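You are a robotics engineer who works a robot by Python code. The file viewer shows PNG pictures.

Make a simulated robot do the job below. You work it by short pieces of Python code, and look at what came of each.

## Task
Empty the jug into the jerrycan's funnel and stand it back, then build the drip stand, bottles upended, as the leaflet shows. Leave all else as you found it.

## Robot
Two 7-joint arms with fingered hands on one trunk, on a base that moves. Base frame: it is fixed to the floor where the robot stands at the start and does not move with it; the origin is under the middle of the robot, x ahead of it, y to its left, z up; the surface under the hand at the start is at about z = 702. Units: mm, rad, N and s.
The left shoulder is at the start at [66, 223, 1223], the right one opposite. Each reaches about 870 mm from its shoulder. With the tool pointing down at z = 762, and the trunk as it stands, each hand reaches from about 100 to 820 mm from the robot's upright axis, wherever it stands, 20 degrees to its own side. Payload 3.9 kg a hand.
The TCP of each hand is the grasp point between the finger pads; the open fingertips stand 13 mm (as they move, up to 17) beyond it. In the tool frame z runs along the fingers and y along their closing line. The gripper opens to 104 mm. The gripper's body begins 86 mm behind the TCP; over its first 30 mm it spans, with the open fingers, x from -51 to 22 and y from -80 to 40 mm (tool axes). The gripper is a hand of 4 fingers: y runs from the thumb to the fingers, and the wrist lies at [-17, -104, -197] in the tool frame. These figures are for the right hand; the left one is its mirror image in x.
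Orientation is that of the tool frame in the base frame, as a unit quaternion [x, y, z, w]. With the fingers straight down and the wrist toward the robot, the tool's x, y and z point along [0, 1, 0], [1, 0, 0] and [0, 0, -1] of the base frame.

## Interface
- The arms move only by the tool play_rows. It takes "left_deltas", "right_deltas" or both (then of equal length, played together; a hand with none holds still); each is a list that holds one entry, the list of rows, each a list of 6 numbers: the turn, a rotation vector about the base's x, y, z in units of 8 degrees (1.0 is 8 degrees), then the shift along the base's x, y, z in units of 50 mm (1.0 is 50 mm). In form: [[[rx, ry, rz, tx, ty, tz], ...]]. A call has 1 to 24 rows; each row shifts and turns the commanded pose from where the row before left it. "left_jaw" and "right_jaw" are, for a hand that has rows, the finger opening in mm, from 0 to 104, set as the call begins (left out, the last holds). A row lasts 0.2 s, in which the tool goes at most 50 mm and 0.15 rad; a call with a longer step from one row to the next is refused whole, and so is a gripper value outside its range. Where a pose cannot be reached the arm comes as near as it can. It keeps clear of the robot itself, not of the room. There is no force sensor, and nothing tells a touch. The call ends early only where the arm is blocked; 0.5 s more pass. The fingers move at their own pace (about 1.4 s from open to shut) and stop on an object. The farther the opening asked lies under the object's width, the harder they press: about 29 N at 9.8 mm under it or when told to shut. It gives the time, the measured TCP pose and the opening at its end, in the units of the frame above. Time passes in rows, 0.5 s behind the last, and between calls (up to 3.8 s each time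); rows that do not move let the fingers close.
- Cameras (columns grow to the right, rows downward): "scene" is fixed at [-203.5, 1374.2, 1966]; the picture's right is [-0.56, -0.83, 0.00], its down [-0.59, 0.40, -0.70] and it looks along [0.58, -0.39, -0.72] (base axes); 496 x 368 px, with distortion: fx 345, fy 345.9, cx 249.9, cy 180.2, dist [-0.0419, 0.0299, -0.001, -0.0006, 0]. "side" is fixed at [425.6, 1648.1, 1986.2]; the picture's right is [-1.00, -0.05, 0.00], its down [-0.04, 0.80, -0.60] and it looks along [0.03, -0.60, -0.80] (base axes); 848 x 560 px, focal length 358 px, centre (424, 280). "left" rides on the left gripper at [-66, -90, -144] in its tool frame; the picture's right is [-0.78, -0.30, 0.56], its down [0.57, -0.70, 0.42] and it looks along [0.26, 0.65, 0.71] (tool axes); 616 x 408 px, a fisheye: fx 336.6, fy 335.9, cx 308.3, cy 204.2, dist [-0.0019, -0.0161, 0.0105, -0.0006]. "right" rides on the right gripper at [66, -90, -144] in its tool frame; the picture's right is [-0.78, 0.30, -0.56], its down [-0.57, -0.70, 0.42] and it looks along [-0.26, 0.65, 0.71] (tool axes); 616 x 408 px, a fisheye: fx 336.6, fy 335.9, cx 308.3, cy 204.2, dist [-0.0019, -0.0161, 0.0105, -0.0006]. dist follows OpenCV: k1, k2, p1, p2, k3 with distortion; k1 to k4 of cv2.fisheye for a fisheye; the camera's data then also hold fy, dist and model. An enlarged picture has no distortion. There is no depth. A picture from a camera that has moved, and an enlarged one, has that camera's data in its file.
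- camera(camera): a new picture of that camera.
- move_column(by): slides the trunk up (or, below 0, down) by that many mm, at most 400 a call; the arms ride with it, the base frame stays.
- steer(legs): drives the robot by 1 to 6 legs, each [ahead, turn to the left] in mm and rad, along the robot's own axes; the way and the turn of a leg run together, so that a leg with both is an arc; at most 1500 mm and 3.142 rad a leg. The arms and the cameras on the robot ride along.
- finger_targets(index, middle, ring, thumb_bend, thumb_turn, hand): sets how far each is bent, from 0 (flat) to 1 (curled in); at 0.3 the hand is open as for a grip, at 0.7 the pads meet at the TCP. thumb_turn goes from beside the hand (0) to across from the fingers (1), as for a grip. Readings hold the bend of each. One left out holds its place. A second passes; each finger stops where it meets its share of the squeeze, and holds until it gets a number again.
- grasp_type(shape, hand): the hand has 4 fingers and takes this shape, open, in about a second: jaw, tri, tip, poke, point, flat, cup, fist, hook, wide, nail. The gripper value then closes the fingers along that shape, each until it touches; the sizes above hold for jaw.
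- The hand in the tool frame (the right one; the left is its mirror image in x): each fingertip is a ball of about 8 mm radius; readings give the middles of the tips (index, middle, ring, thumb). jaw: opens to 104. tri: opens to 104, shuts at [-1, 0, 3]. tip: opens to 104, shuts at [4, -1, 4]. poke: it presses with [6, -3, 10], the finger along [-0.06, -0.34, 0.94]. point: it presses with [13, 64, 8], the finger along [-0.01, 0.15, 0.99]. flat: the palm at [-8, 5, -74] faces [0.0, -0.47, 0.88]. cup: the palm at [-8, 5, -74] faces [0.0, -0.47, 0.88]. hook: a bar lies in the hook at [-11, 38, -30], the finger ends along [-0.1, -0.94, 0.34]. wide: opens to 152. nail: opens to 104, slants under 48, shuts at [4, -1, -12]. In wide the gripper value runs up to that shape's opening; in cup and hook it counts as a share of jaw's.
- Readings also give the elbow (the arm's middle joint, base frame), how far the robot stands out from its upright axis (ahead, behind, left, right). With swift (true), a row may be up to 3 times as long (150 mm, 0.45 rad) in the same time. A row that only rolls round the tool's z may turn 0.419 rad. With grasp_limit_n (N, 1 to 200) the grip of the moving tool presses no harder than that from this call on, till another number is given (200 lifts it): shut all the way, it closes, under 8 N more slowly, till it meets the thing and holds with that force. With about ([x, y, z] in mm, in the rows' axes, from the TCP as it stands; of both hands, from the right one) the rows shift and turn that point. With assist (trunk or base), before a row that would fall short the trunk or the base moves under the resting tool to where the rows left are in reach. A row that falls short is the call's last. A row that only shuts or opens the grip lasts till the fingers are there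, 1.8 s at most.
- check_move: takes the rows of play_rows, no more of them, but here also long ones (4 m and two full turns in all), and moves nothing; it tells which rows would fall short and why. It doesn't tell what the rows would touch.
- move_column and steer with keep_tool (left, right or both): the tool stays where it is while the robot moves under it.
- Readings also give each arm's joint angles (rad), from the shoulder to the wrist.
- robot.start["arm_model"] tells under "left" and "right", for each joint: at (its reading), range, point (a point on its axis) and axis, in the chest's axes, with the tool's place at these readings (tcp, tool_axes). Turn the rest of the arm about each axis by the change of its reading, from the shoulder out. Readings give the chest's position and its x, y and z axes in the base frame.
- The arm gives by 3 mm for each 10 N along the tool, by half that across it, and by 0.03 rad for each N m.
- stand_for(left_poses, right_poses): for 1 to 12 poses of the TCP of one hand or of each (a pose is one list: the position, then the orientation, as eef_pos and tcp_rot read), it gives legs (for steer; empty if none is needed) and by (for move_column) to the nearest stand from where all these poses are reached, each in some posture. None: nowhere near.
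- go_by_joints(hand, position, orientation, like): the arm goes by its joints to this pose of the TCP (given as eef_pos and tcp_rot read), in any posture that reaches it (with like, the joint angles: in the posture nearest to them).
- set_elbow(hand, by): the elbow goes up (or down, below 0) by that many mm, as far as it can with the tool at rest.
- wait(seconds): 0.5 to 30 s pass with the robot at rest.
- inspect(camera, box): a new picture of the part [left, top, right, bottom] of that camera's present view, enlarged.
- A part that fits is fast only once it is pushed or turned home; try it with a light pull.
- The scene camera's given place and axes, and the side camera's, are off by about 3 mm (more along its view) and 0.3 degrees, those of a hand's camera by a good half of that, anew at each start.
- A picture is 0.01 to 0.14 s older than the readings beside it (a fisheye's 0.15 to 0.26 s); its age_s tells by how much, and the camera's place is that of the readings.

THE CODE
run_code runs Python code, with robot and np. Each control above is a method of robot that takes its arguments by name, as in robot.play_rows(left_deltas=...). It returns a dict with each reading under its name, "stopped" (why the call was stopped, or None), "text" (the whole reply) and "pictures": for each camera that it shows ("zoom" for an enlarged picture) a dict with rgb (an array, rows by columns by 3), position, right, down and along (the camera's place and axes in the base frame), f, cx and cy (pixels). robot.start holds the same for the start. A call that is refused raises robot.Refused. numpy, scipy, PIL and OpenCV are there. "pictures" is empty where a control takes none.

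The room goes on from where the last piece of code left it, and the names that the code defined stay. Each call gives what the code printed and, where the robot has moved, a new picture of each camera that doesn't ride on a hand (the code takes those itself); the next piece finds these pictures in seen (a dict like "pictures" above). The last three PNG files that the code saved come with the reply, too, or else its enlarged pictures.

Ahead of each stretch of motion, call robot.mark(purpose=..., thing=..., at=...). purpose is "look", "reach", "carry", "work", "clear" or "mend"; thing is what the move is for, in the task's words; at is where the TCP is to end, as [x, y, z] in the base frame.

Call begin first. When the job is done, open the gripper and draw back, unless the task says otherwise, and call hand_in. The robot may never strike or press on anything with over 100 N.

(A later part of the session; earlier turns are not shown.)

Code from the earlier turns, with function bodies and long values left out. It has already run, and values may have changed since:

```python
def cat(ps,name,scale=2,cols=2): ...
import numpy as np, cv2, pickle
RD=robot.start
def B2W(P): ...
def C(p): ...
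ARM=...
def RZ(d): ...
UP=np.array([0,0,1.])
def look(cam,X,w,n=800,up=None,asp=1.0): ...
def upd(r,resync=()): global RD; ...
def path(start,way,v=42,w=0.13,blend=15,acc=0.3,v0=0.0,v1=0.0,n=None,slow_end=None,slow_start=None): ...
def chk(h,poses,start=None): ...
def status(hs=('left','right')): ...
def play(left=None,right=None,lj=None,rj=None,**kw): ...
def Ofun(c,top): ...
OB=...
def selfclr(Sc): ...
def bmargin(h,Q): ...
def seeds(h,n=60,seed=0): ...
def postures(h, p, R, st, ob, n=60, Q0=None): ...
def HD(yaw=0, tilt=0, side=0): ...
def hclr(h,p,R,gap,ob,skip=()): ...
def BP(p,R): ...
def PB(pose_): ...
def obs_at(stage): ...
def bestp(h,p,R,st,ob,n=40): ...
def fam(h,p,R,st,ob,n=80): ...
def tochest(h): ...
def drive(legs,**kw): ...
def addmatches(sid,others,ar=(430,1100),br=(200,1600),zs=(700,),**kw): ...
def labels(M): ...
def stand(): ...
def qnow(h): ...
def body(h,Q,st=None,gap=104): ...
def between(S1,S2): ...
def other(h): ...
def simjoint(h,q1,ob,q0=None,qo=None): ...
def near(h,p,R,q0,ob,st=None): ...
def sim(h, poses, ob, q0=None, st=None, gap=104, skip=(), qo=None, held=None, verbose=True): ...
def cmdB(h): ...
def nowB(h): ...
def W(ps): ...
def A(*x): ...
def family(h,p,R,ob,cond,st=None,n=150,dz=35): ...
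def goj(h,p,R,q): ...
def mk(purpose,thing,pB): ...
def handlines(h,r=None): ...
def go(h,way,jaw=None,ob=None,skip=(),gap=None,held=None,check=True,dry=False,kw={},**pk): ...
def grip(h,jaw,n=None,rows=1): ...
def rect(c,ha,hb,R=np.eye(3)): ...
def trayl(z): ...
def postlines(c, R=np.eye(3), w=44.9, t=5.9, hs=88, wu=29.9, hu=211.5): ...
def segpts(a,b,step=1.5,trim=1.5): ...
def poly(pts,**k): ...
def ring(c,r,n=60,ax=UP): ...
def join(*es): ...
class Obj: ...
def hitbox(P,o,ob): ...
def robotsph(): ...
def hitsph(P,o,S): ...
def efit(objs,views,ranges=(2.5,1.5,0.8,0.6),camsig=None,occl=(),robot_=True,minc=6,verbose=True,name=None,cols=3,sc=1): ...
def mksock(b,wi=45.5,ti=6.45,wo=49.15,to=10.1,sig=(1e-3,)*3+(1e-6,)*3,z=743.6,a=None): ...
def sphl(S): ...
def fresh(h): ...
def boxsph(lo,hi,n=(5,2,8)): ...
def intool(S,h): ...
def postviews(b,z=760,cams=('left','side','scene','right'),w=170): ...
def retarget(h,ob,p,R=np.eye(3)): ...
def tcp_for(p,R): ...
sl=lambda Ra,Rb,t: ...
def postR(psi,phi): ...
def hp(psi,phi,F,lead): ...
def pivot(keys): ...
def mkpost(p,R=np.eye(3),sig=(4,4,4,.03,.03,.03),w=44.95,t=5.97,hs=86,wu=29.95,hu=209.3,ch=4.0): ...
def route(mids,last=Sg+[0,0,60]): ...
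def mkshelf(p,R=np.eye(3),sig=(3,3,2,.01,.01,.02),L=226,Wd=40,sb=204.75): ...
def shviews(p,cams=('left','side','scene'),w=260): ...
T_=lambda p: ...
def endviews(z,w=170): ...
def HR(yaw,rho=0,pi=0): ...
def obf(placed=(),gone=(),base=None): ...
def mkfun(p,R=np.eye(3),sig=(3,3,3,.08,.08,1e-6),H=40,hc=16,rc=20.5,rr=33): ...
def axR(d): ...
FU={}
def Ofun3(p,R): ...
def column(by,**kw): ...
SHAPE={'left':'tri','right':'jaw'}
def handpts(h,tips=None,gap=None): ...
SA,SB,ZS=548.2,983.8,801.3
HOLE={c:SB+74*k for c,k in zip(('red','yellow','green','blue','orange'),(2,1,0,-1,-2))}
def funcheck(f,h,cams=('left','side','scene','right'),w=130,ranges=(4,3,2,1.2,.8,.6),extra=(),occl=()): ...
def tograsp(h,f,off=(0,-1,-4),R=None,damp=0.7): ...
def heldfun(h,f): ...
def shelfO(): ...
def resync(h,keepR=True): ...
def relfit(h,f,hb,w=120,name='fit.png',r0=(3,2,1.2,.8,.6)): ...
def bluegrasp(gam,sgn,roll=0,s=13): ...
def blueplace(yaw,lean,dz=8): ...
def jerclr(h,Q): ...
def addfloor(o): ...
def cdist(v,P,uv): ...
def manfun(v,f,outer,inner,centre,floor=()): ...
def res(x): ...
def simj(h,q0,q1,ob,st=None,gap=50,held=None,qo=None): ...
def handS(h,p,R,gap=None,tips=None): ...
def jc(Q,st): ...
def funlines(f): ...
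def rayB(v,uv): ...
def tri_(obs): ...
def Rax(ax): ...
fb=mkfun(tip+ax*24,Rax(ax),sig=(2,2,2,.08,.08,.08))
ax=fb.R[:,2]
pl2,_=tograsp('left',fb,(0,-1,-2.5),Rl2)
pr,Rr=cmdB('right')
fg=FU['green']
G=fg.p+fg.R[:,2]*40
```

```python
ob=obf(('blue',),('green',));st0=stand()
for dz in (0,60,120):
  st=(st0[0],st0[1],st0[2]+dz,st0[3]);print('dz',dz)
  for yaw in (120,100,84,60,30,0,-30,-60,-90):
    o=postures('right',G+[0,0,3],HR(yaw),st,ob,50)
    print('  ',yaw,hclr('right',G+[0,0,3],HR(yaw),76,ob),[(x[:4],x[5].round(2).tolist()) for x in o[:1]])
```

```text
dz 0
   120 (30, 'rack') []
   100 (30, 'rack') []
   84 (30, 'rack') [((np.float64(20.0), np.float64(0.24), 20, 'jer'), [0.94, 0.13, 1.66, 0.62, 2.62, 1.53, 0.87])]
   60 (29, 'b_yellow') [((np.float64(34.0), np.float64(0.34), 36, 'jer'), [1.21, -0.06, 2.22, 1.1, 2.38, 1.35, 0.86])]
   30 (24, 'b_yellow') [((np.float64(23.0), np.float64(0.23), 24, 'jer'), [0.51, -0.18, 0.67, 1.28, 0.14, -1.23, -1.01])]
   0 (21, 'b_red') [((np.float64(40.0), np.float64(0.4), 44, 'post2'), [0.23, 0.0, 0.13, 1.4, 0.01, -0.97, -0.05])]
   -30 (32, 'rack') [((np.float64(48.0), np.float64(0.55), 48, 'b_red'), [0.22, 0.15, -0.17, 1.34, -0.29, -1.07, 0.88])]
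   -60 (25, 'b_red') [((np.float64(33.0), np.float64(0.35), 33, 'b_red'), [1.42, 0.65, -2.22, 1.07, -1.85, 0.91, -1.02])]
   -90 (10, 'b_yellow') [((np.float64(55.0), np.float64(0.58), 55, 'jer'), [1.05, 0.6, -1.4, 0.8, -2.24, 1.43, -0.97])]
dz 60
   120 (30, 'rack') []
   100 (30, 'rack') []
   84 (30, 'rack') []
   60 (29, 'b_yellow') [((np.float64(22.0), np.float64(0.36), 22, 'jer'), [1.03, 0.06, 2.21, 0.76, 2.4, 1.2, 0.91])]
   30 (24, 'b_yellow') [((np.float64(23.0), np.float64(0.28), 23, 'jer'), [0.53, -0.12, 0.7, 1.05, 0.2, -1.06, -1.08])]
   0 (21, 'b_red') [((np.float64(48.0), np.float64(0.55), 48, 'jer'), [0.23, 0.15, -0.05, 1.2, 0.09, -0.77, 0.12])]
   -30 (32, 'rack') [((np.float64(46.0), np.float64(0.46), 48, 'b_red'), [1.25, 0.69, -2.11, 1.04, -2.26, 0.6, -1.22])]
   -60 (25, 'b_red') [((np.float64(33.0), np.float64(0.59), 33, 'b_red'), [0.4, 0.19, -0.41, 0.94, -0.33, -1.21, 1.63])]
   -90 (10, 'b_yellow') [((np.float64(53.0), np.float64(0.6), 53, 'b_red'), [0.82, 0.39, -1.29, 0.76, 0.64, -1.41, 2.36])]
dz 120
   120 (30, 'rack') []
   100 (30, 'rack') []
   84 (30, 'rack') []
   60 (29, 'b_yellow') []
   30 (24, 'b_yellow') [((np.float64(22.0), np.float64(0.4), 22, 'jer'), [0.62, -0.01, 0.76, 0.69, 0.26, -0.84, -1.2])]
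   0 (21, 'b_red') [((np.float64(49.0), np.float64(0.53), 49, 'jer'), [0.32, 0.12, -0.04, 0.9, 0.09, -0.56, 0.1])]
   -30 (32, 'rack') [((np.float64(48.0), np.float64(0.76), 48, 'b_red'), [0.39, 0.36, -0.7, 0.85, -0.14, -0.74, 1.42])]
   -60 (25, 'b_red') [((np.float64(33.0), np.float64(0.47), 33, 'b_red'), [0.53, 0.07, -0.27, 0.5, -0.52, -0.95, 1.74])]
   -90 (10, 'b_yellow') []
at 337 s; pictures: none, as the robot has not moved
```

```python
qw=np.array([1.47,.94,-2.15,1.19,-.88,1.46,.21])
for yaw in (285,292,300,310,320):
    Rg=HR(yaw);y0=172
    w=[(pr-ax*75+[0,0,10],Rr),((720,790,1010),RZ((yaw-y0)*.3)@sl(Rr,HR(y0),.5)),((850,690,1020),HR(y0+(yaw-y0)*.8)),(G+[0,0,170],Rg),(G+[0,0,3],Rg)]
    ps=path(cmdB('right'),[(np.array(p,float),R) for p,R in w],v=40,blend=40)
    print(yaw,end=' ');Q=sim('right',ps,OB,gap=76,skip=('f_green',));print('    jer',jerclr('right',Q).round())
    for y2 in (185,):
        w=[(G+[0,0,190],Rg),((780,760,1030),HR((yaw*.6+y2*.4))),((SA+20,SB-20,980),HR(y2)),((SA,SB,ZS+36),HR(y2))]
        ps2=path(ps[-1],[(np.array(p,float),R) for p,R in w],v=40,blend=40)
        print('    ',y2,end=' ');sim('right',ps2,obf(('blue',),('green',)),q0=Q[-1],gap=70,qo=qw)
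```

```text
285 right n=24 err 0.0 margin 0.38(q3@20) arm 43 b_red@23 hand 32 rack@23 other -9 self 198 qend [ 1.38  0.59 -2.18  0.93 -1.71  1.05 -0.95]
    jer [180. 172. 163. 167. 179. 191. 202. 211. 216. 219. 221. 223. 224. 223. 218. 207. 188. 165. 142. 124. 110. 101.  97.  95.]
     185 right n=24 err 0.0 margin 0.37(q6@11) arm 48 b_red@0 hand 23 s_yellow@23 other 143 self 114 qend [ 1.51  0.24 -2.07  1.54 -0.82  0.96  1.02]
292 right n=25 err 0.0 margin 0.38(q3@21) arm 37 b_red@24 hand 29 b_red@24 other -9 self 198 qend [ 1.4   0.62 -2.18  1.   -1.79  0.99 -0.98]
    jer [180. 172. 163. 166. 178. 190. 201. 210. 216. 219. 221. 223. 224. 225. 224. 217. 204. 185. 160. 137. 120. 105.  97.  92.  91.]
     185 right n=25 err 0.0 margin 0.37(q6@11) arm 42 b_red@0 hand 23 s_yellow@24 other 143 self 114 qend [ 1.51  0.25 -2.07  1.54 -0.83  0.96  1.02]
300 right n=26 err 0.0 margin 0.37(q3@22) arm 33 b_red@25 hand 25 b_red@25 other -9 self 198 qend [ 1.41  0.66 -2.19  1.07 -1.88  0.92 -1.02]
    jer [180. 172. 163. 166. 177. 189. 201. 210. 217. 219. 221. 223. 224. 226. 226. 223. 215. 200. 181. 156. 131. 113.  99.  90.  87.  85.]
     185 right n=26 err 0.0 margin 0.37(q3@2) arm 39 b_red@0 hand 23 s_yellow@25 other 143 self 113 qend [ 1.5   0.25 -2.07  1.54 -0.83  0.97  1.02]
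310 right n=27 err 0.0 margin 0.36(q3@22) arm 33 b_red@26 hand 25 b_red@26 other -9 self 197 qend [ 1.42  0.7  -2.19  1.15 -1.99  0.83 -1.07]
    jer [180. 172. 163. 166. 177. 189. 200. 210. 217. 220. 222. 223. 225. 226. 228. 227. 221. 211. 196. 175. 149. 123. 104.  90.  81.  77.  76.]
     185 right n=27 err 0.0 margin 0.36(q3@3) arm 39 b_red@0 hand 23 s_yellow@26 other 143 self 113 qend [ 1.5   0.25 -2.06  1.54 -0.84  0.97  1.02]
320 right n=28 err 0.0 margin 0.36(q3@23) arm 38 b_red@27 hand 31 b_red@27 other -9 self 197 qend [ 1.43  0.75 -2.2   1.21 -2.1   0.74 -1.13]
    jer [180. 172. 162. 166. 177. 189. 200. 210. 218. 220. 222. 224. 225. 227. 228. 229. 225. 218. 207. 189. 167. 141. 112.  94.  79.  71.  66.  65.]
     185 right n=29 err 0.0 margin 0.35(q3@4) arm 44 b_red@0 hand 23 s_yellow@28 other 143 self 112 qend [ 1.5   0.25 -2.06  1.54 -0.84  0.97  1.03]
at 337 s; pictures: none, as the robot has not moved
```

```python
Rg=HR(285);y0=172;SHAPE['right']='jaw'
w=[(pr-ax*80+[0,0,8],Rr),((720,790,1010),RZ((285-y0)*.3)@sl(Rr,HR(y0),.5)),((850,690,1020),HR(y0+(285-y0)*.8)),(G+[0,0,170],Rg),(G+[0,0,75],Rg)]
psr=path(cmdB('right'),[(np.array(p,float),R) for p,R in w],v=40,blend=40,slow_start=(40,16))
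Q=sim('right',psr,OB,gap=92)
pn,Rn=nowB('left');relL=(Rn.T@(fb.p-pn),Rn.T@fb.R);print(relL[0],relL[1][:,2])
Rp=HR(-168);hb=HOLE['blue']
pL,RL=cmdB('left')
wl=[((640,950,965),sl(RL,Rp,.5)),((SA+8,hb+3,935),Rp),((SA,hb,ZS+36+36),Rp)]
psl=path(cmdB('left'),[(np.array(p,float),R) for p,R in wl],v=30,blend=30)
Ql=sim('left',psl,OB,gap=55,held=heldfun('left',fb),qo=Q[-1])
dl=8;psl=[cmdB('left')]*dl+psl;Ql=np.r_[[qnow('left')]*dl,Ql];n=max(len(psl),len(psr));print(len(psl),len(psr))
print([round(float(between(body('left',Ql[min(i,len(Ql)-1)],gap=55)[0],body('right',Q[min(i,len(Q)-1)],gap=92)[0][0])[0])) for i in range(n)])
print([round(float(between(handS('left',*psl[min(i,len(psl)-1)],tips=np.array(RD['left_fingertips'])),handS('right',*psr[min(i,len(psr)-1)],gap=92)))) for i in range(n)])
print(chk('right',W(psr))[:200]);print(chk('left',W(psl))[:200])
```

```text
right n=23 err 0.0 margin 0.38(q3@22) arm 101 b_red@22 hand 44 b_orange@0 other 5 self 189 qend [ 1.55  0.73 -2.18  1.15 -1.7   1.12 -0.94]
[-0.69  1.01 35.97] [ 0.01 -0.02 -1.  ]
left n=17 err 0.0 margin 0.33(q3@16) arm 104 post1@0 hand 34 s_orange@16 other 170 self 127 held 12 shelf@16 qend [ 1.71  0.43 -2.24  1.83 -0.57  0.7   1.01]
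25 23
[22, 31, 38, 52, 67, 78, 91, 105, 122, 141, 163, 180, 197, 204, 211, 214, 200, 188, 183, 178, 176, 170, 171, 173, 174]
[24, 33, 40, 53, 68, 78, 92, 107, 124, 143, 165, 180, 197, 204, 211, 214, 200, 188, 183, 178, 178, 180, 180, 180, 180]
every row is in reach
right fingertips at the last pose, as now bent (base frame): [[763.0, 822.0, 852.0], [745.0, 812.0, 850.0], [734.0, 784.0, 859.0], [732.0, 867.0, 854.0]]
left hand would fall short: row 11, 12, 13 (row 11: the arm would meet the other arm; short by 38.0 mm and 0.209 rad; the last pose is in reach with the trunk moved by -50.0 mm; with assist the robot
at 337 s; pictures: scene, side
```

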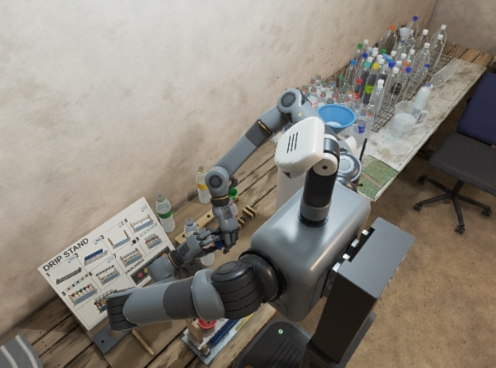

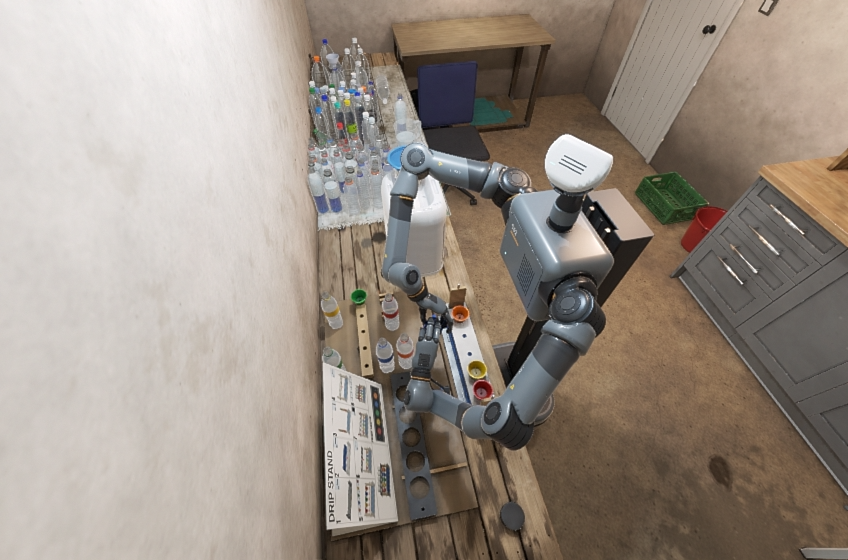

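```python
mk('clear','blue funnel',pr-ax*80)
r=grip('right',92)
print(RD['left_finger_gap'],RD['left_fingertips'])
mk('carry','blue funnel',psl[-1][0])
r=play(left=W(psl[1:]),right=W(psr))
status();print(RD['left_fingertips'])
pn,Rn=nowB('left');fb.p=pn+Rn@relL[0];fb.R=Rn@relL[1];fb.sig=np.array([3,3,3,.06,.06,.06])
vs=funcheck(fb,'left',cams=('left','side','scene'),ranges=(4,3,2,1.2,.8))
```

```text
right gap 94.0 tips [[12.2, 57.4, 2.7], [-11.2, 53.7, 3.8], [-34.7, 60.3, 0.6], [0.0, -53.8, 3.3]] bend [0.31, 0.35, 0.3, 0.34, 0.98]
52.4 [[-10.0, 33.4, 3.6], [10.7, 32.7, 3.5], [29.7, -4.6, -63.4], [0.0, -36.7, 3.2]]
left B [547.25 908.88 873.4 ] err [-0.95 -0.92  0.1 ] [-0.08  0.08  0.29] gap 52.4 q [ 1.71  0.42 -2.24  1.84 -0.56  0.69  1.  ] elb [ 680.9  1153.68 1318.9 ]
right B [921.47 645.39 858.1 ] err [1.11 0.83 0.52] [ 0.23  0.23 -0.13] gap 90.8 q [ 1.55  0.73 -2.19  1.15 -1.69  1.12 -0.94] elb [ 677.13  614.59 1299.7 ]
t 343.3 chest [ 306.29  922.78 1272.3 ] base [76.5, 966.9, 0.261]
[[-10.0, 33.4, 3.6], [10.7, 32.7, 3.5], [29.7, -4.6, -63.4], [0.0, -36.7, 3.2]]
[v0 o0 n106 0.06]
 obj 0 p [544.92 907.28 837.56] rot [ 0.05  0.6  31.02] +- [0.65 0.62 0.71] [0.2  0.25 3.44]
rim in tool [ 1.09  2.21 -4.15] axis [0.01 0.   1.  ] spout tip [544.67 907.23 813.56]
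at 343 s; pictures: scene, side, fit.png
```

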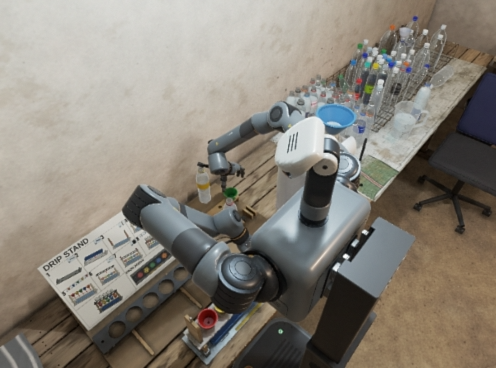

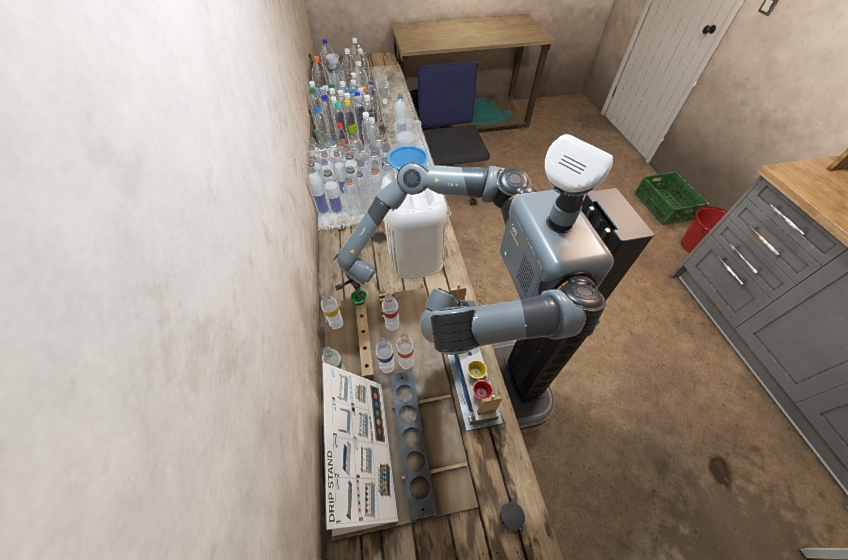

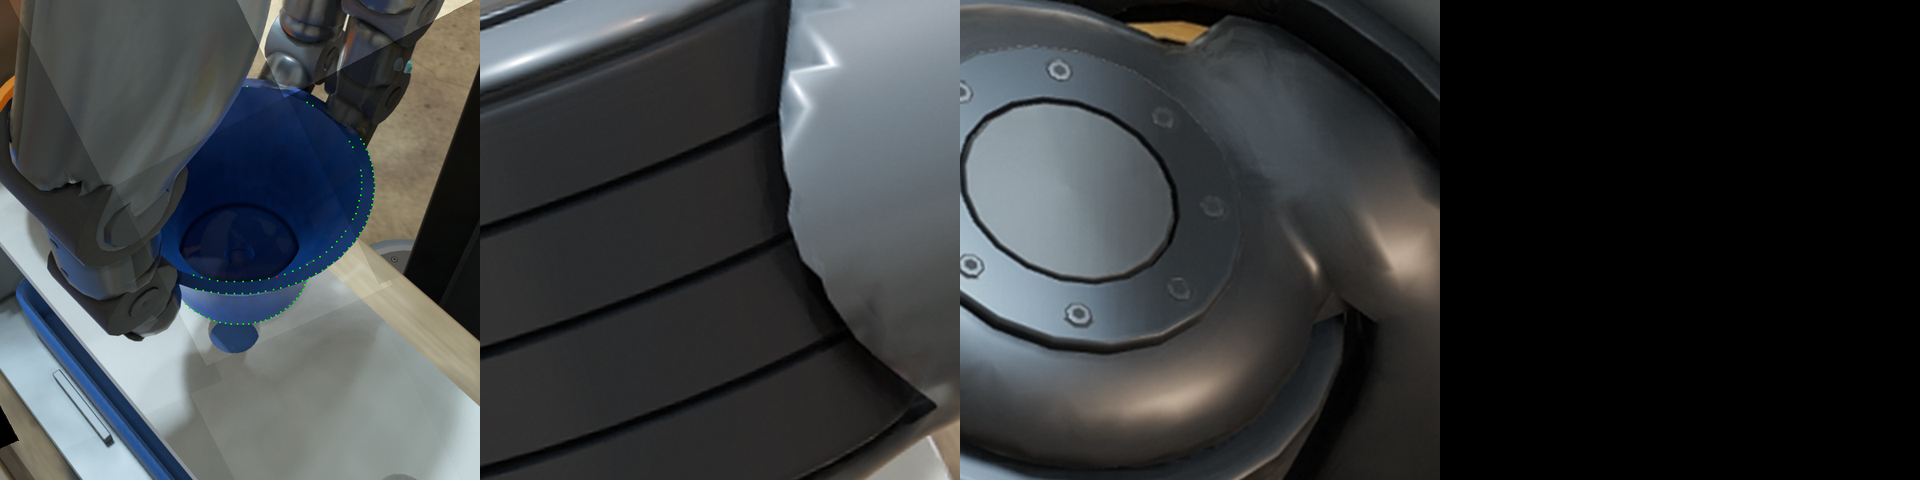

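```python
ho=relfit('left',fb,hb)
print(ho.p,fb.p)
```

```text
[v0 o0 n107 0.06]
 obj 0 p [544.86 907.19 837.53] rot [ 0.04  0.59 31.02] +- [0.2  0.15 0.39] [0.13 0.19 3.44]
[v0 o0 n50 0.02]
 obj 0 p [548.69 908.88 801.  ] rot [0. 0. 0.] +- [0.08 0.08 0.  ] [0. 0. 0.]
spout tip - hole [-4.07 -1.75 12.54] axis [0.01 0.   1.  ]
[548.69 908.88 801.  ] [544.86 907.19 837.53]
at 343 s; pictures: g.png, fit.png
```

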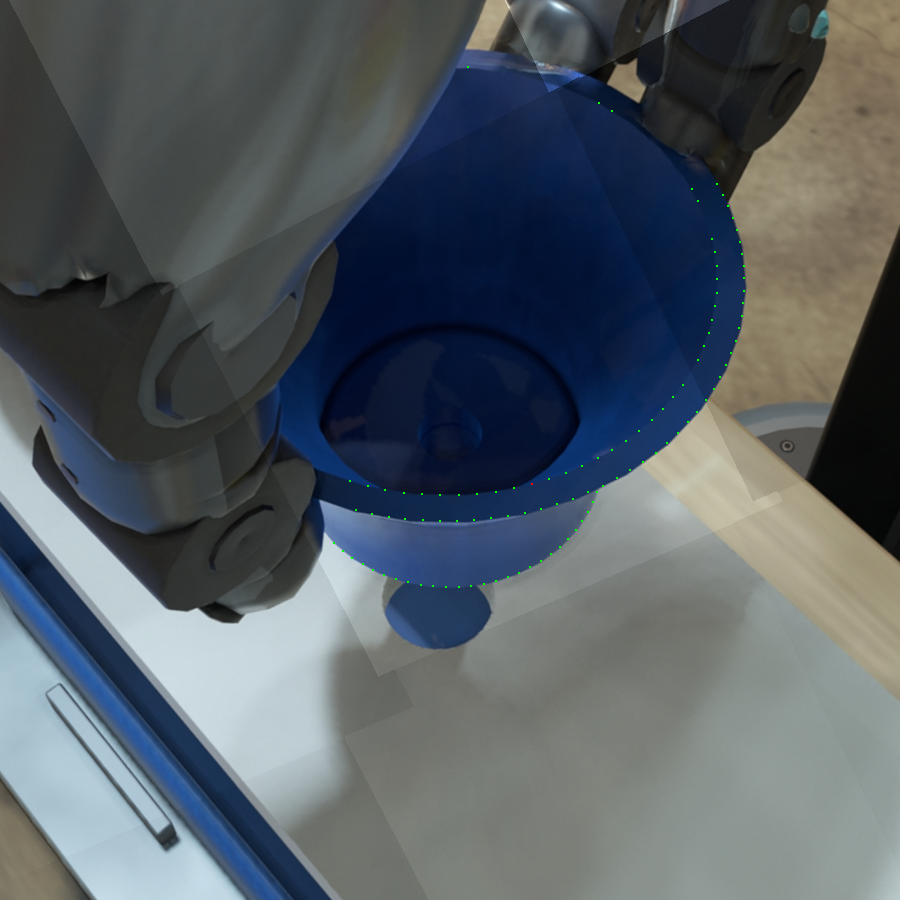

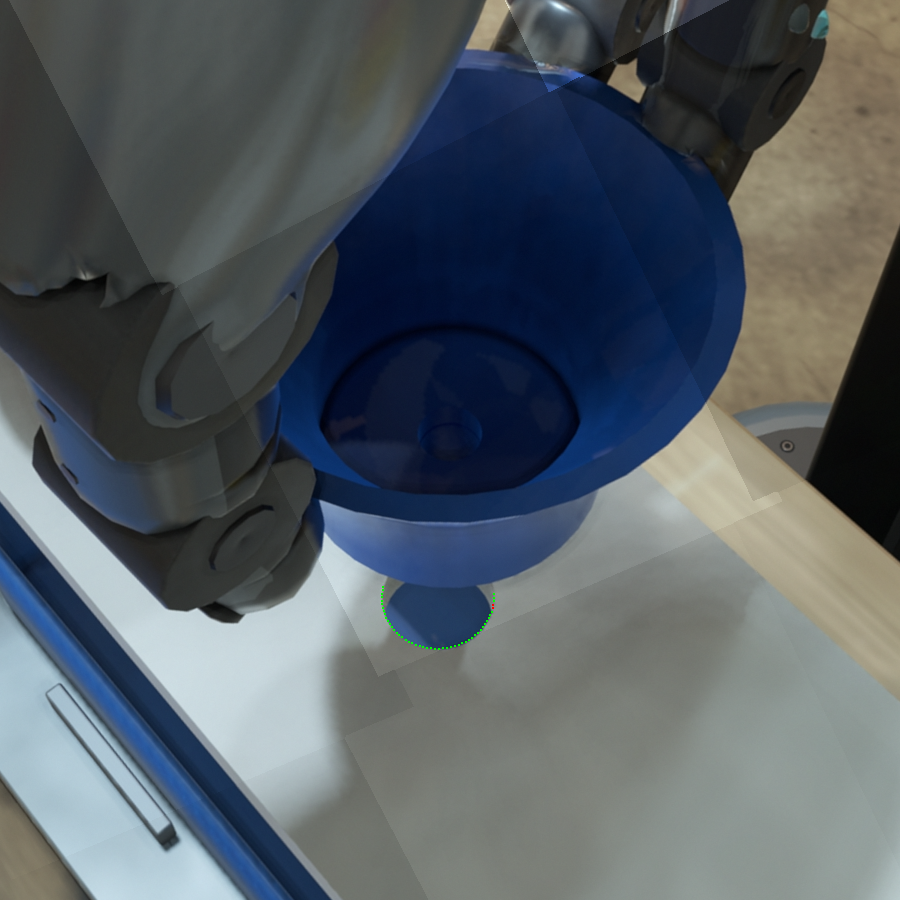

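```python
pc,Rc_=cmdB('left');d=np.array([3.5,1.7,0])
pn0,_=nowB('left')
mk('carry','blue funnel',pc+d+[0,0,-36])
r=go('left',[(pc+d+[0,0,-4],Rc_),(pc+d+[0,0,-33.5],Rc_)],v=8,blend=3)
status(('left',));print(RD['left_fingertips'])
pn,Rn=nowB('left');fb.p=fb.p+pn-pn0
vs=funcheck(fb,'left',cams=('left',),ranges=(3,2,1.2,.8))
```

```text
left B [552.29 911.75 839.9 ] err [0.59 0.25 0.1 ] [-0.16  0.16  0.29] gap 52.4 q [ 1.63  0.38 -2.27  1.76 -0.56  0.68  0.96] elb [ 685.57 1147.16 1292.7 ]
t 345.1 chest [ 306.29  922.78 1272.2 ] base [76.5, 966.9, 0.261]
[[-10.0, 33.4, 3.6], [10.7, 32.7, 3.5], [29.7, -4.6, -63.4], [0.0, -36.7, 3.2]]
[v0 o0 n108 0.06]
 obj 0 p [549.66 910.2  805.01] rot [ 0.16  0.69 31.02] +- [0.65 0.62 0.71] [0.19 0.24 3.44]
rim in tool [ 1.04  2.44 -5.1 ] axis [0.01 0.   1.  ] spout tip [549.37 910.19 781.01]
at 345 s; pictures: scene, side, fit.png
```

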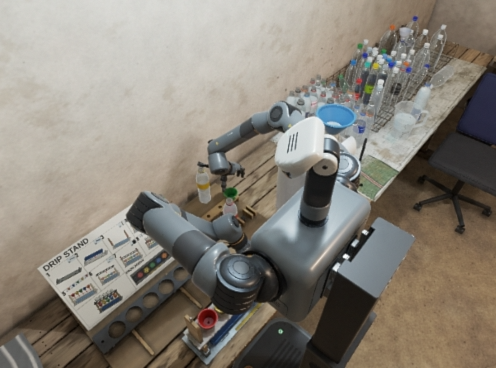

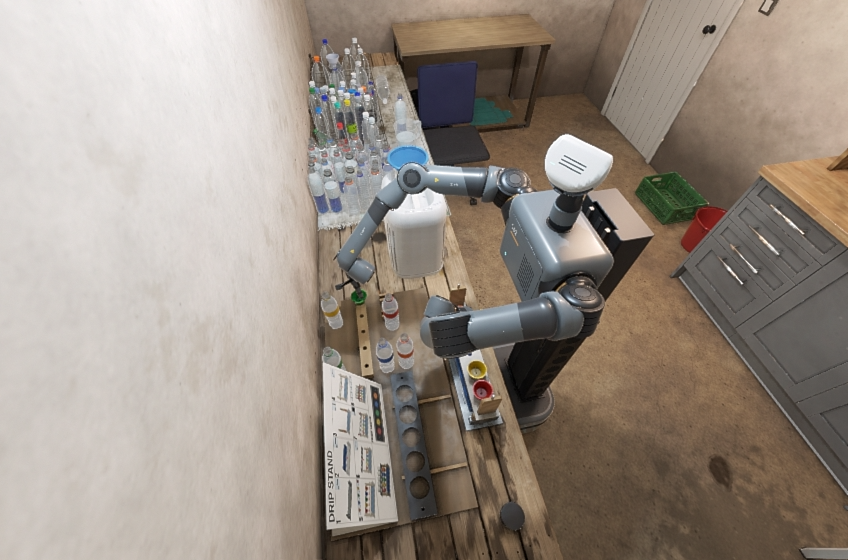

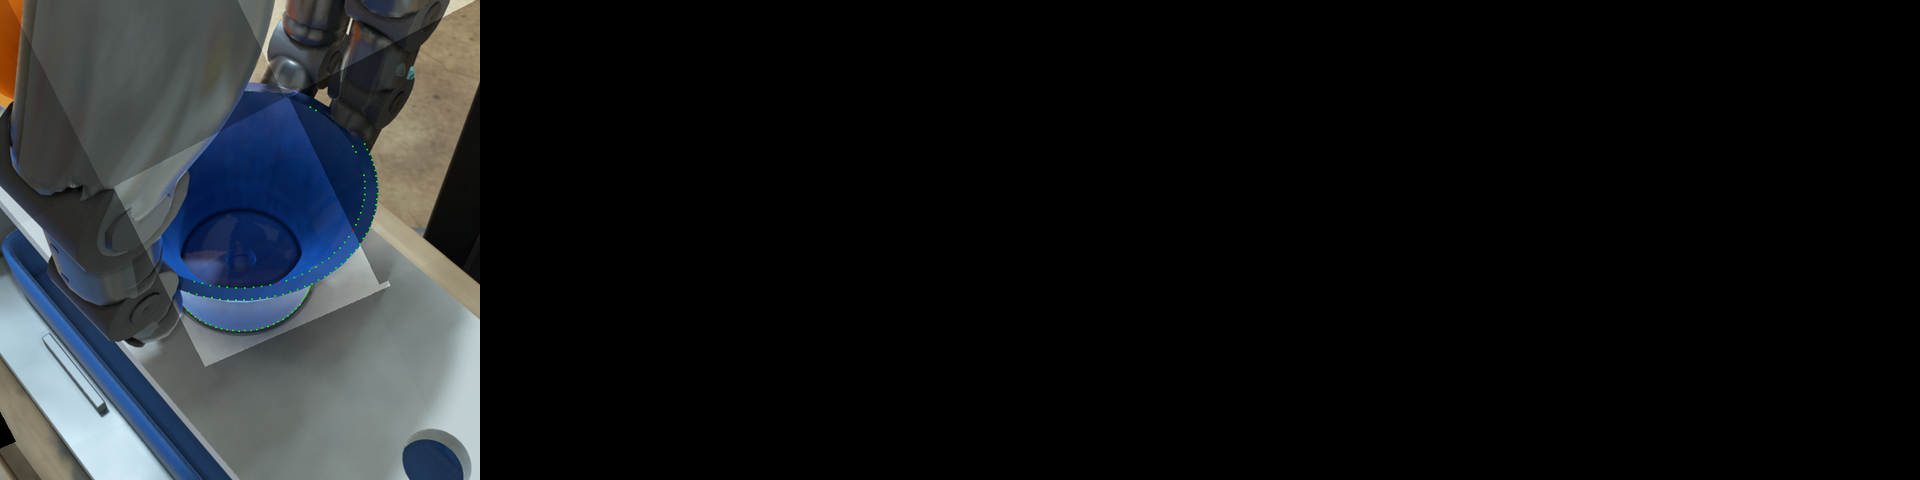

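```python
pc,Rc_=cmdB('left')
r=go('left',[(pc+[-.8,-.8,-3.2],Rc_)],v=3,blend=1)
mk('clear','blue funnel',pc+[0,0,90])
r=grip('left',80)
OB['s_blue']=Ofun([SA,HOLE['blue']],ZS+40)
mk('reach','green funnel',G)
r=upd(robot.grasp_type(shape='tri',hand='right'));SHAPE['right']='tri'
fg.sig=np.array([3,3,3,.03,.03,1e-6])
vs=funcheck(fg,'right',cams=('right','side','scene'),ranges=(4,3,2,1.2,.8))
```

```text
left gap 78.6 tips [[-10.8, 46.7, 4.4], [10.9, 48.0, 4.3], [31.0, -7.0, -54.6], [0.1, -48.8, 2.8]] bend [0.39, 0.39, 0.96, 0.4, 0.99]
[v0 o0 n223 0.11] [v1 o0 n285 0.14] [v2 o0 n306 0.14]
 obj 0 p [920.05 645.33 743.45] rot [ 0.34  0.24 -0.  ] +- [0.27 0.33 0.41] [0.09 0.09 0.  ]
rim in tool [-1.07  0.33 74.76] axis [ 0.   -0.01  1.  ] spout tip [919.95 645.47 719.45]
at 349 s; pictures: scene, side, fit.png
```

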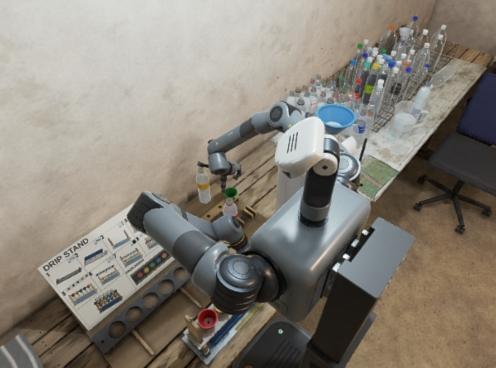

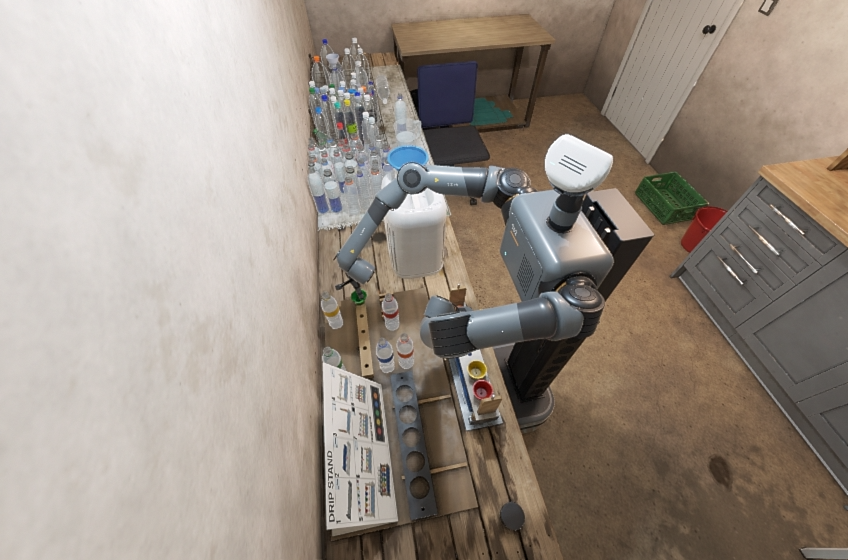

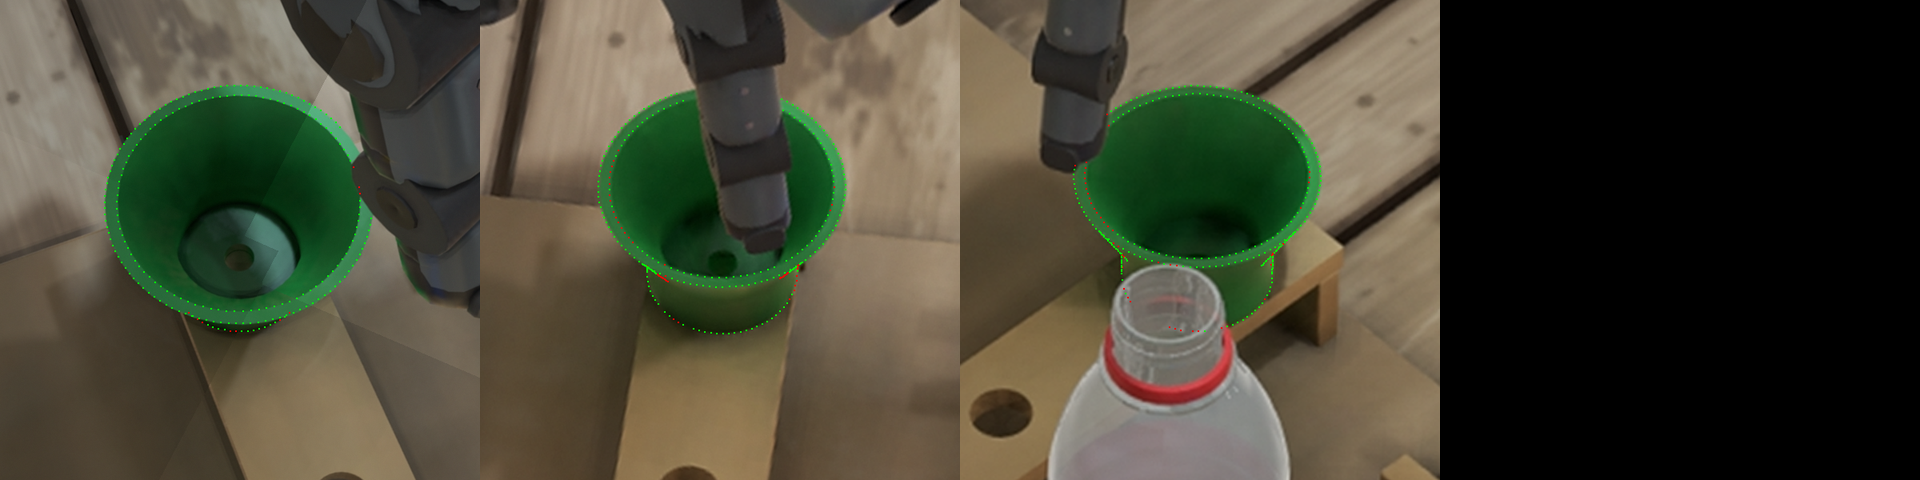

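```python
pg,Rg=tograsp('right',fg,(0,-1,-3))
psr=path(cmdB('right'),[(pg+[0,0,25],Rg),(pg,Rg)],v=14,blend=8)
sim('right',psr,OB,gap=76,skip=('f_green',))
pc,Rc_=cmdB('left')
psl=path(cmdB('left'),[(pc+[0,0,110],Rc_),((640,1060,1000),HR(186)),((785,1200,930),HR(180)),((795,1207,820),HR(180))],v=40,blend=40,slow_start=(25,14))
sim('left',psl,OB,gap=80,skip=('s_blue',));print(chk('left',W(psl))[:100],chk('right',W(psr))[:100])
mk('reach','green funnel',pg)
r=play(left=W(psl),right=W(psr),rj=77)
status()
vs=funcheck(fg,'right',cams=('right','side','scene'),ranges=(3,2,1.2,.8))
cat([look(c,B2W(np.array([SA,SB,830.])),420,800,up=UP) for c in('side','scene')],'a.png',1,2)
```

```text
right n=9 err 0.0 margin 0.38(q3@2) arm 39 b_red@8 hand 27 rack@8 other 164 self 251 qend [ 1.37  0.58 -2.18  0.91 -1.71  1.04 -0.95]
left n=19 err 0.0 margin 0.18(q3@14) arm 91 leaf@18 hand 27 s_orange@0 other 170 self 116 qend [ 1.41  0.69 -2.38  0.94 -0.62  1.37  0.06]
every row is in reach
left fingertips at the last pose, as now bent (base frame): [[433.0, 1362.0, 8 every row is in reach
right fingertips at the last pose, as now bent (base frame): [[776.0, 801.0, 7
left B [ 794.02 1207.08  819.  ] err [-0.98  0.08 -1.  ] [0.   0.   0.43] gap 78.6 q [ 1.31  0.75 -2.15  0.91 -0.82  1.44  0.12] elb [ 649.78 1271.45 1235.  ]
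right B [920.74 645.78 781.2 ] err [1.04 2.24 1.19] [ 0.23  0.23 -0.13] gap 78.7 q [ 1.37  0.58 -2.17  0.92 -1.71  1.04 -0.96] elb [ 677.69  634.23 1232.7 ]
t 352.7 chest [ 307.26  922.12 1271.8 ] base [76.5, 966.9, 0.261]
[v0 o0 n144 0.12] [v1 o0 n115 0.20] [v2 o0 n135 0.16]
 obj 0 p [920.37 644.85 744.06] rot [-0.22  0.12 -0.  ] +- [0.28 0.37 0.47] [0.15 0.14 0.  ]
rim in tool [-0.48  0.66 -2.86] axis [0. 0. 1.] spout tip [920.32 644.76 720.06]
at 353 s; pictures: scene, side, fit.png, a.png
```

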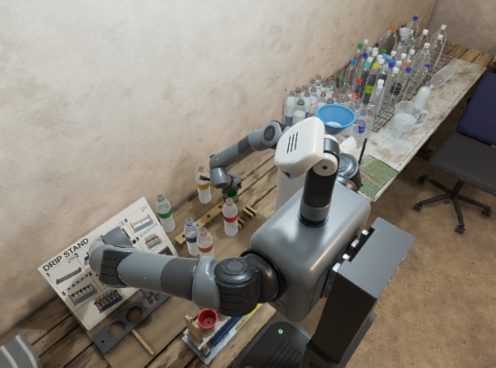

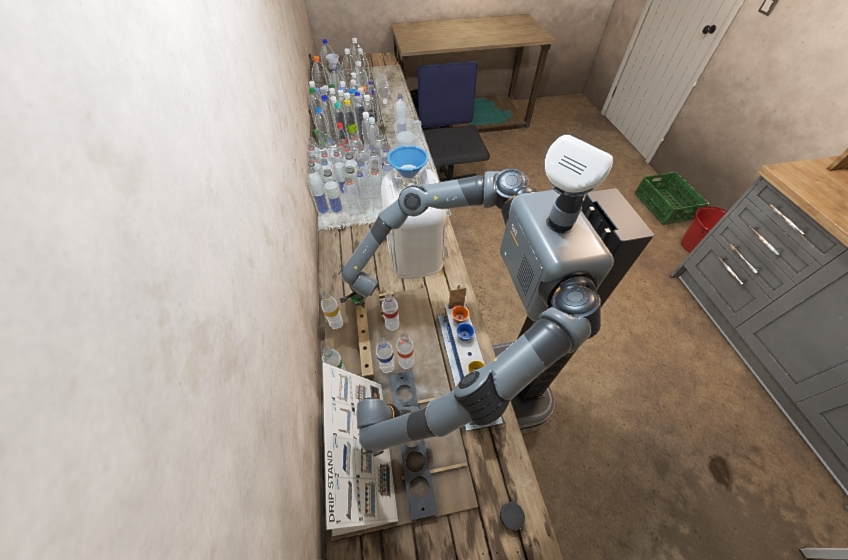

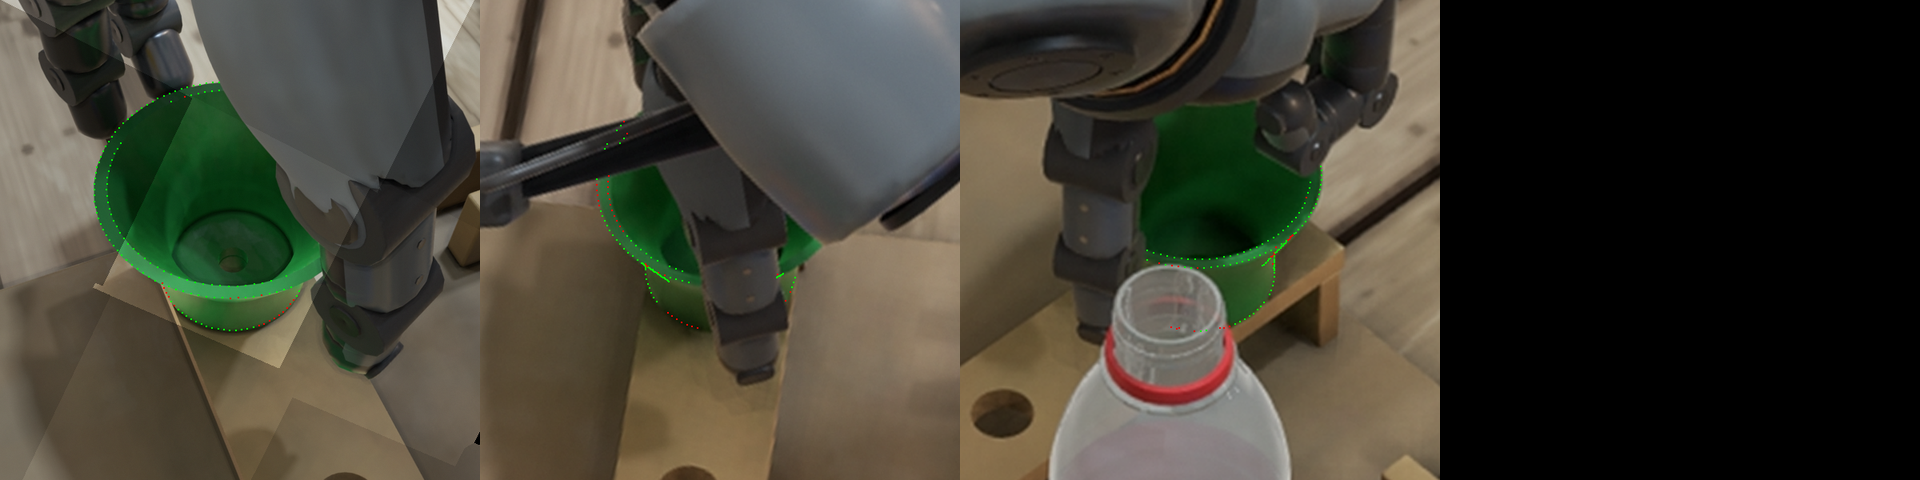

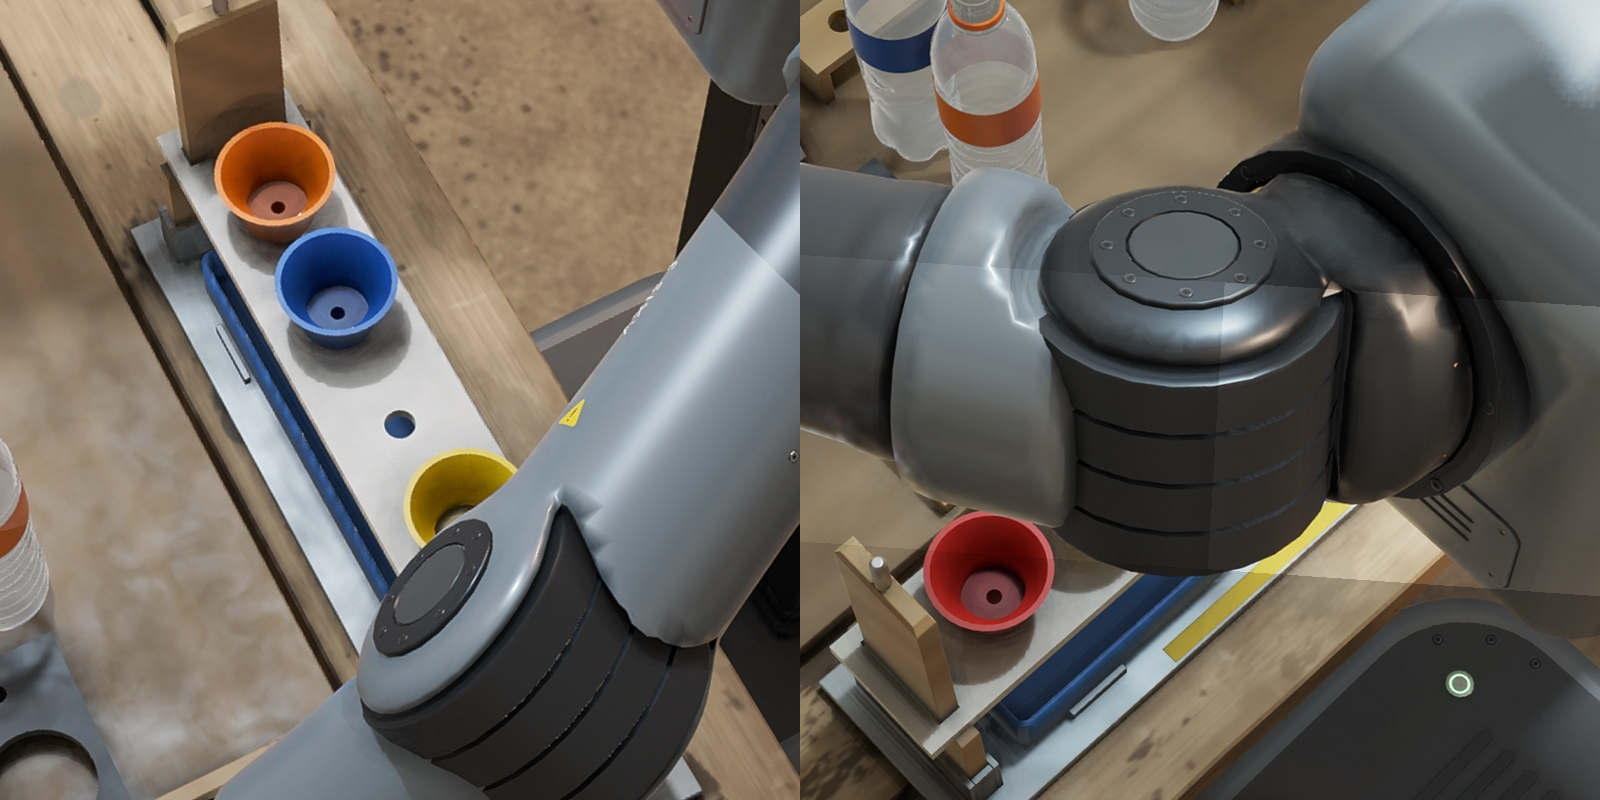

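```python
pg,Rg=cmdB('right')
r=grip('right',0,7)
OB.pop('f_green',None)
vs=funcheck(fg,'right',cams=('right','side','scene'),ranges=(3,2,1.2,.8))
pn,Rn=nowB('right');relG=(Rn.T@(fg.p-pn),Rn.T@fg.R)
Rp=HR(182);pt=np.array([SA,SB-1.5,ZS+36+37])
w=[(pg+[0,0,200],Rg),((780,760,1035),HR(285*.6+182*.4)),((SA+25,SB-25,990),Rp),(pt+[0,0,40],Rp),(pt,Rp)]
ps=path(cmdB('right'),[(np.array(p,float),R) for p,R in w],v=40,blend=40,slow_start=(25,12),slow_end=(15,12))
Q=sim('right',ps,OB,gap=55,held=heldfun('right',fg),skip=('rack',));t=chk('right',W(ps[:24]));print(len(ps),t[:100])
if 'fall short' not in t and 48<RD['right_finger_gap']<58:
    mk('carry','green funnel',pt)
    r=play(right=W(ps))
    status(('right',));print(RD['right_fingertips'])
    pn,Rn=nowB('right');fg.p=pn+Rn@relG[0];fg.R=Rn@relG[1];fg.sig=np.array([3,3,3,.06,.06,.06])
    vs=funcheck(fg,'right',cams=('right','side','left'),ranges=(4,3,2,1.2,.8))
```

```text
right gap 55.0 tips [[9.7, 33.5, 3.8], [-11.5, 31.2, 3.8], [-29.5, -7.0, -55.0], [-0.2, -40.3, 2.7]] bend [0.51, 0.52, 0.95, 0.46, 0.99]
[v0 o0 n117 0.10] [v1 o0 n123 0.10] [v2 o0 n129 0.15]
 obj 0 p [919.86 646.17 744.49] rot [-1.47  0.46 -0.  ] +- [0.28 0.4  0.53] [0.15 0.13 0.  ]
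rim in tool [-0.18 -1.53 -3.47] axis [0.01 0.03 1.  ] spout tip [919.67 645.55 720.5 ]
right n=26 err 0.0 margin 0.36(q6@12) arm 44 b_red@0 hand 35 b_red@0 other 159 self 111 held 13 shelf@25 qend [ 1.59  0.32 -2.04  1.65 -0.79  0.95  1.08]
26 every row is in reach
right fingertips at the last pose, as now bent (base frame): [[268.0, 1066.0, 
right B [547.89 984.04 876.2 ] err [-0.31  1.74  1.9 ] [0.25 0.06 0.06] gap 51.0 q [ 1.6   0.32 -2.05  1.66 -0.77  0.94  1.06] elb [ 689.21  728.74 1278.3 ]
t 360.3 chest [ 307.41  922.29 1271.8 ] base [76.5, 966.9, 0.261]
[[9.7, 31.5, 4.2], [-11.0, 30.3, 4.4], [-30.0, -5.6, -64.3], [-0.1, -38.0, 3.3]]
[v0 o0 n120 0.15] [v1 o0 n82 0.06] [v2 o0 n25 0.25]
 obj 0 p [547.69 981.79 839.95] rot [  -0.22    1.44 -102.89] +- [0.32 0.34 0.61] [0.15 0.17 3.44]
rim in tool [ 2.85 -0.35 -3.76] axis [ 0.02 -0.01  1.  ] spout tip [547.3  982.15 815.96]
at 360 s; pictures: scene, side, fit.png
```

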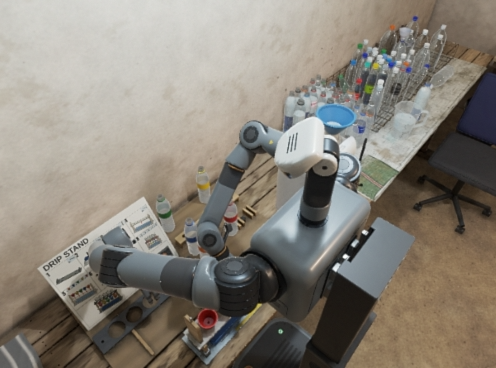

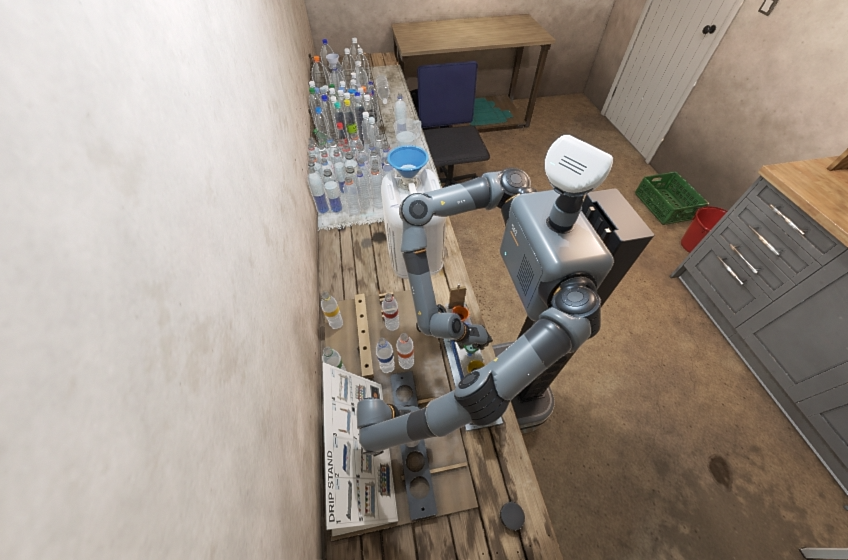

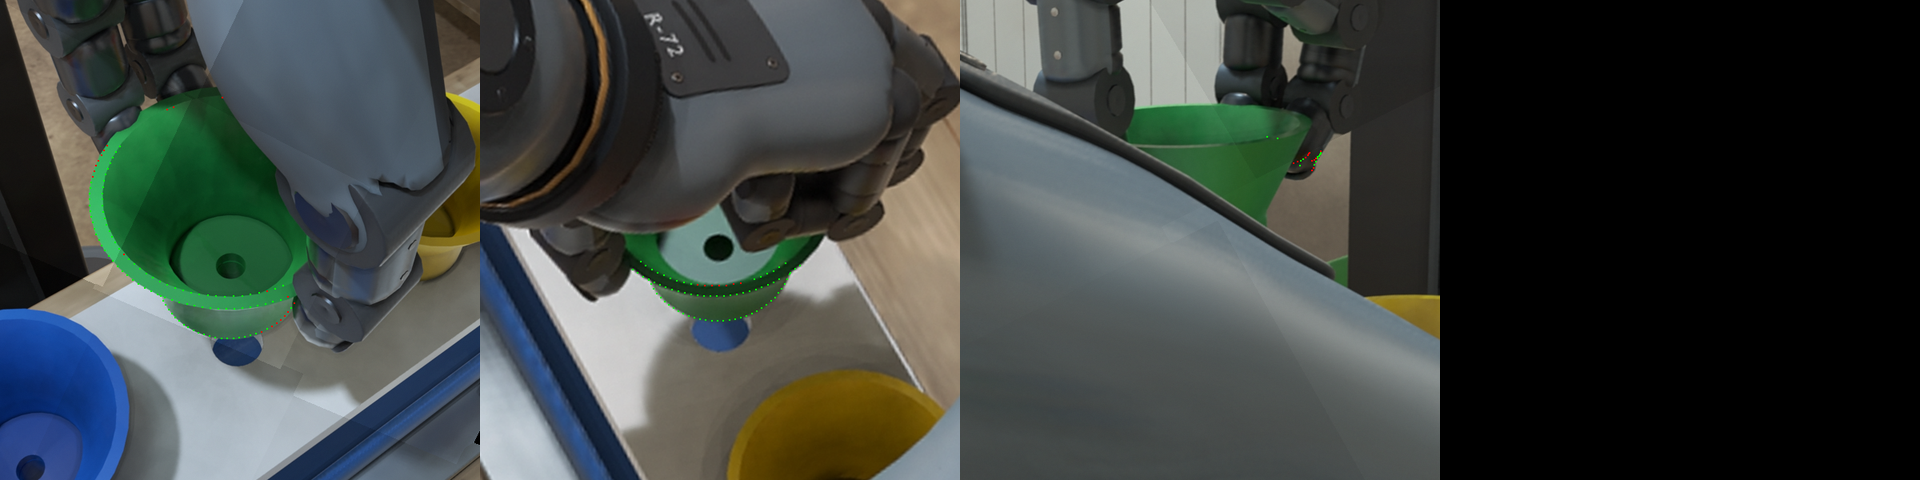

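```python
p_keep=fg.p.copy()
ho=relfit('right',fg,SB)
print(ho.p,fg.p)
```

```text
[v0 o0 n132 0.07]
 obj 0 p [549.64 980.86 842.38] rot [  -0.34    1.33 -102.88] +- [0.18 0.1  0.25] [0.16 0.16 3.44]
[v0 o0 n47 0.02]
 obj 0 p [550.97 981.83 801.  ] rot [-0.  0. -0.] +- [0.08 0.08 0.  ] [0. 0. 0.]
spout tip - hole [-1.73 -0.67 17.39] axis [ 0.02 -0.01  1.  ]
[550.97 981.83 801.  ] [549.64 980.86 842.38]
at 360 s; pictures: g.png, fit.png
```

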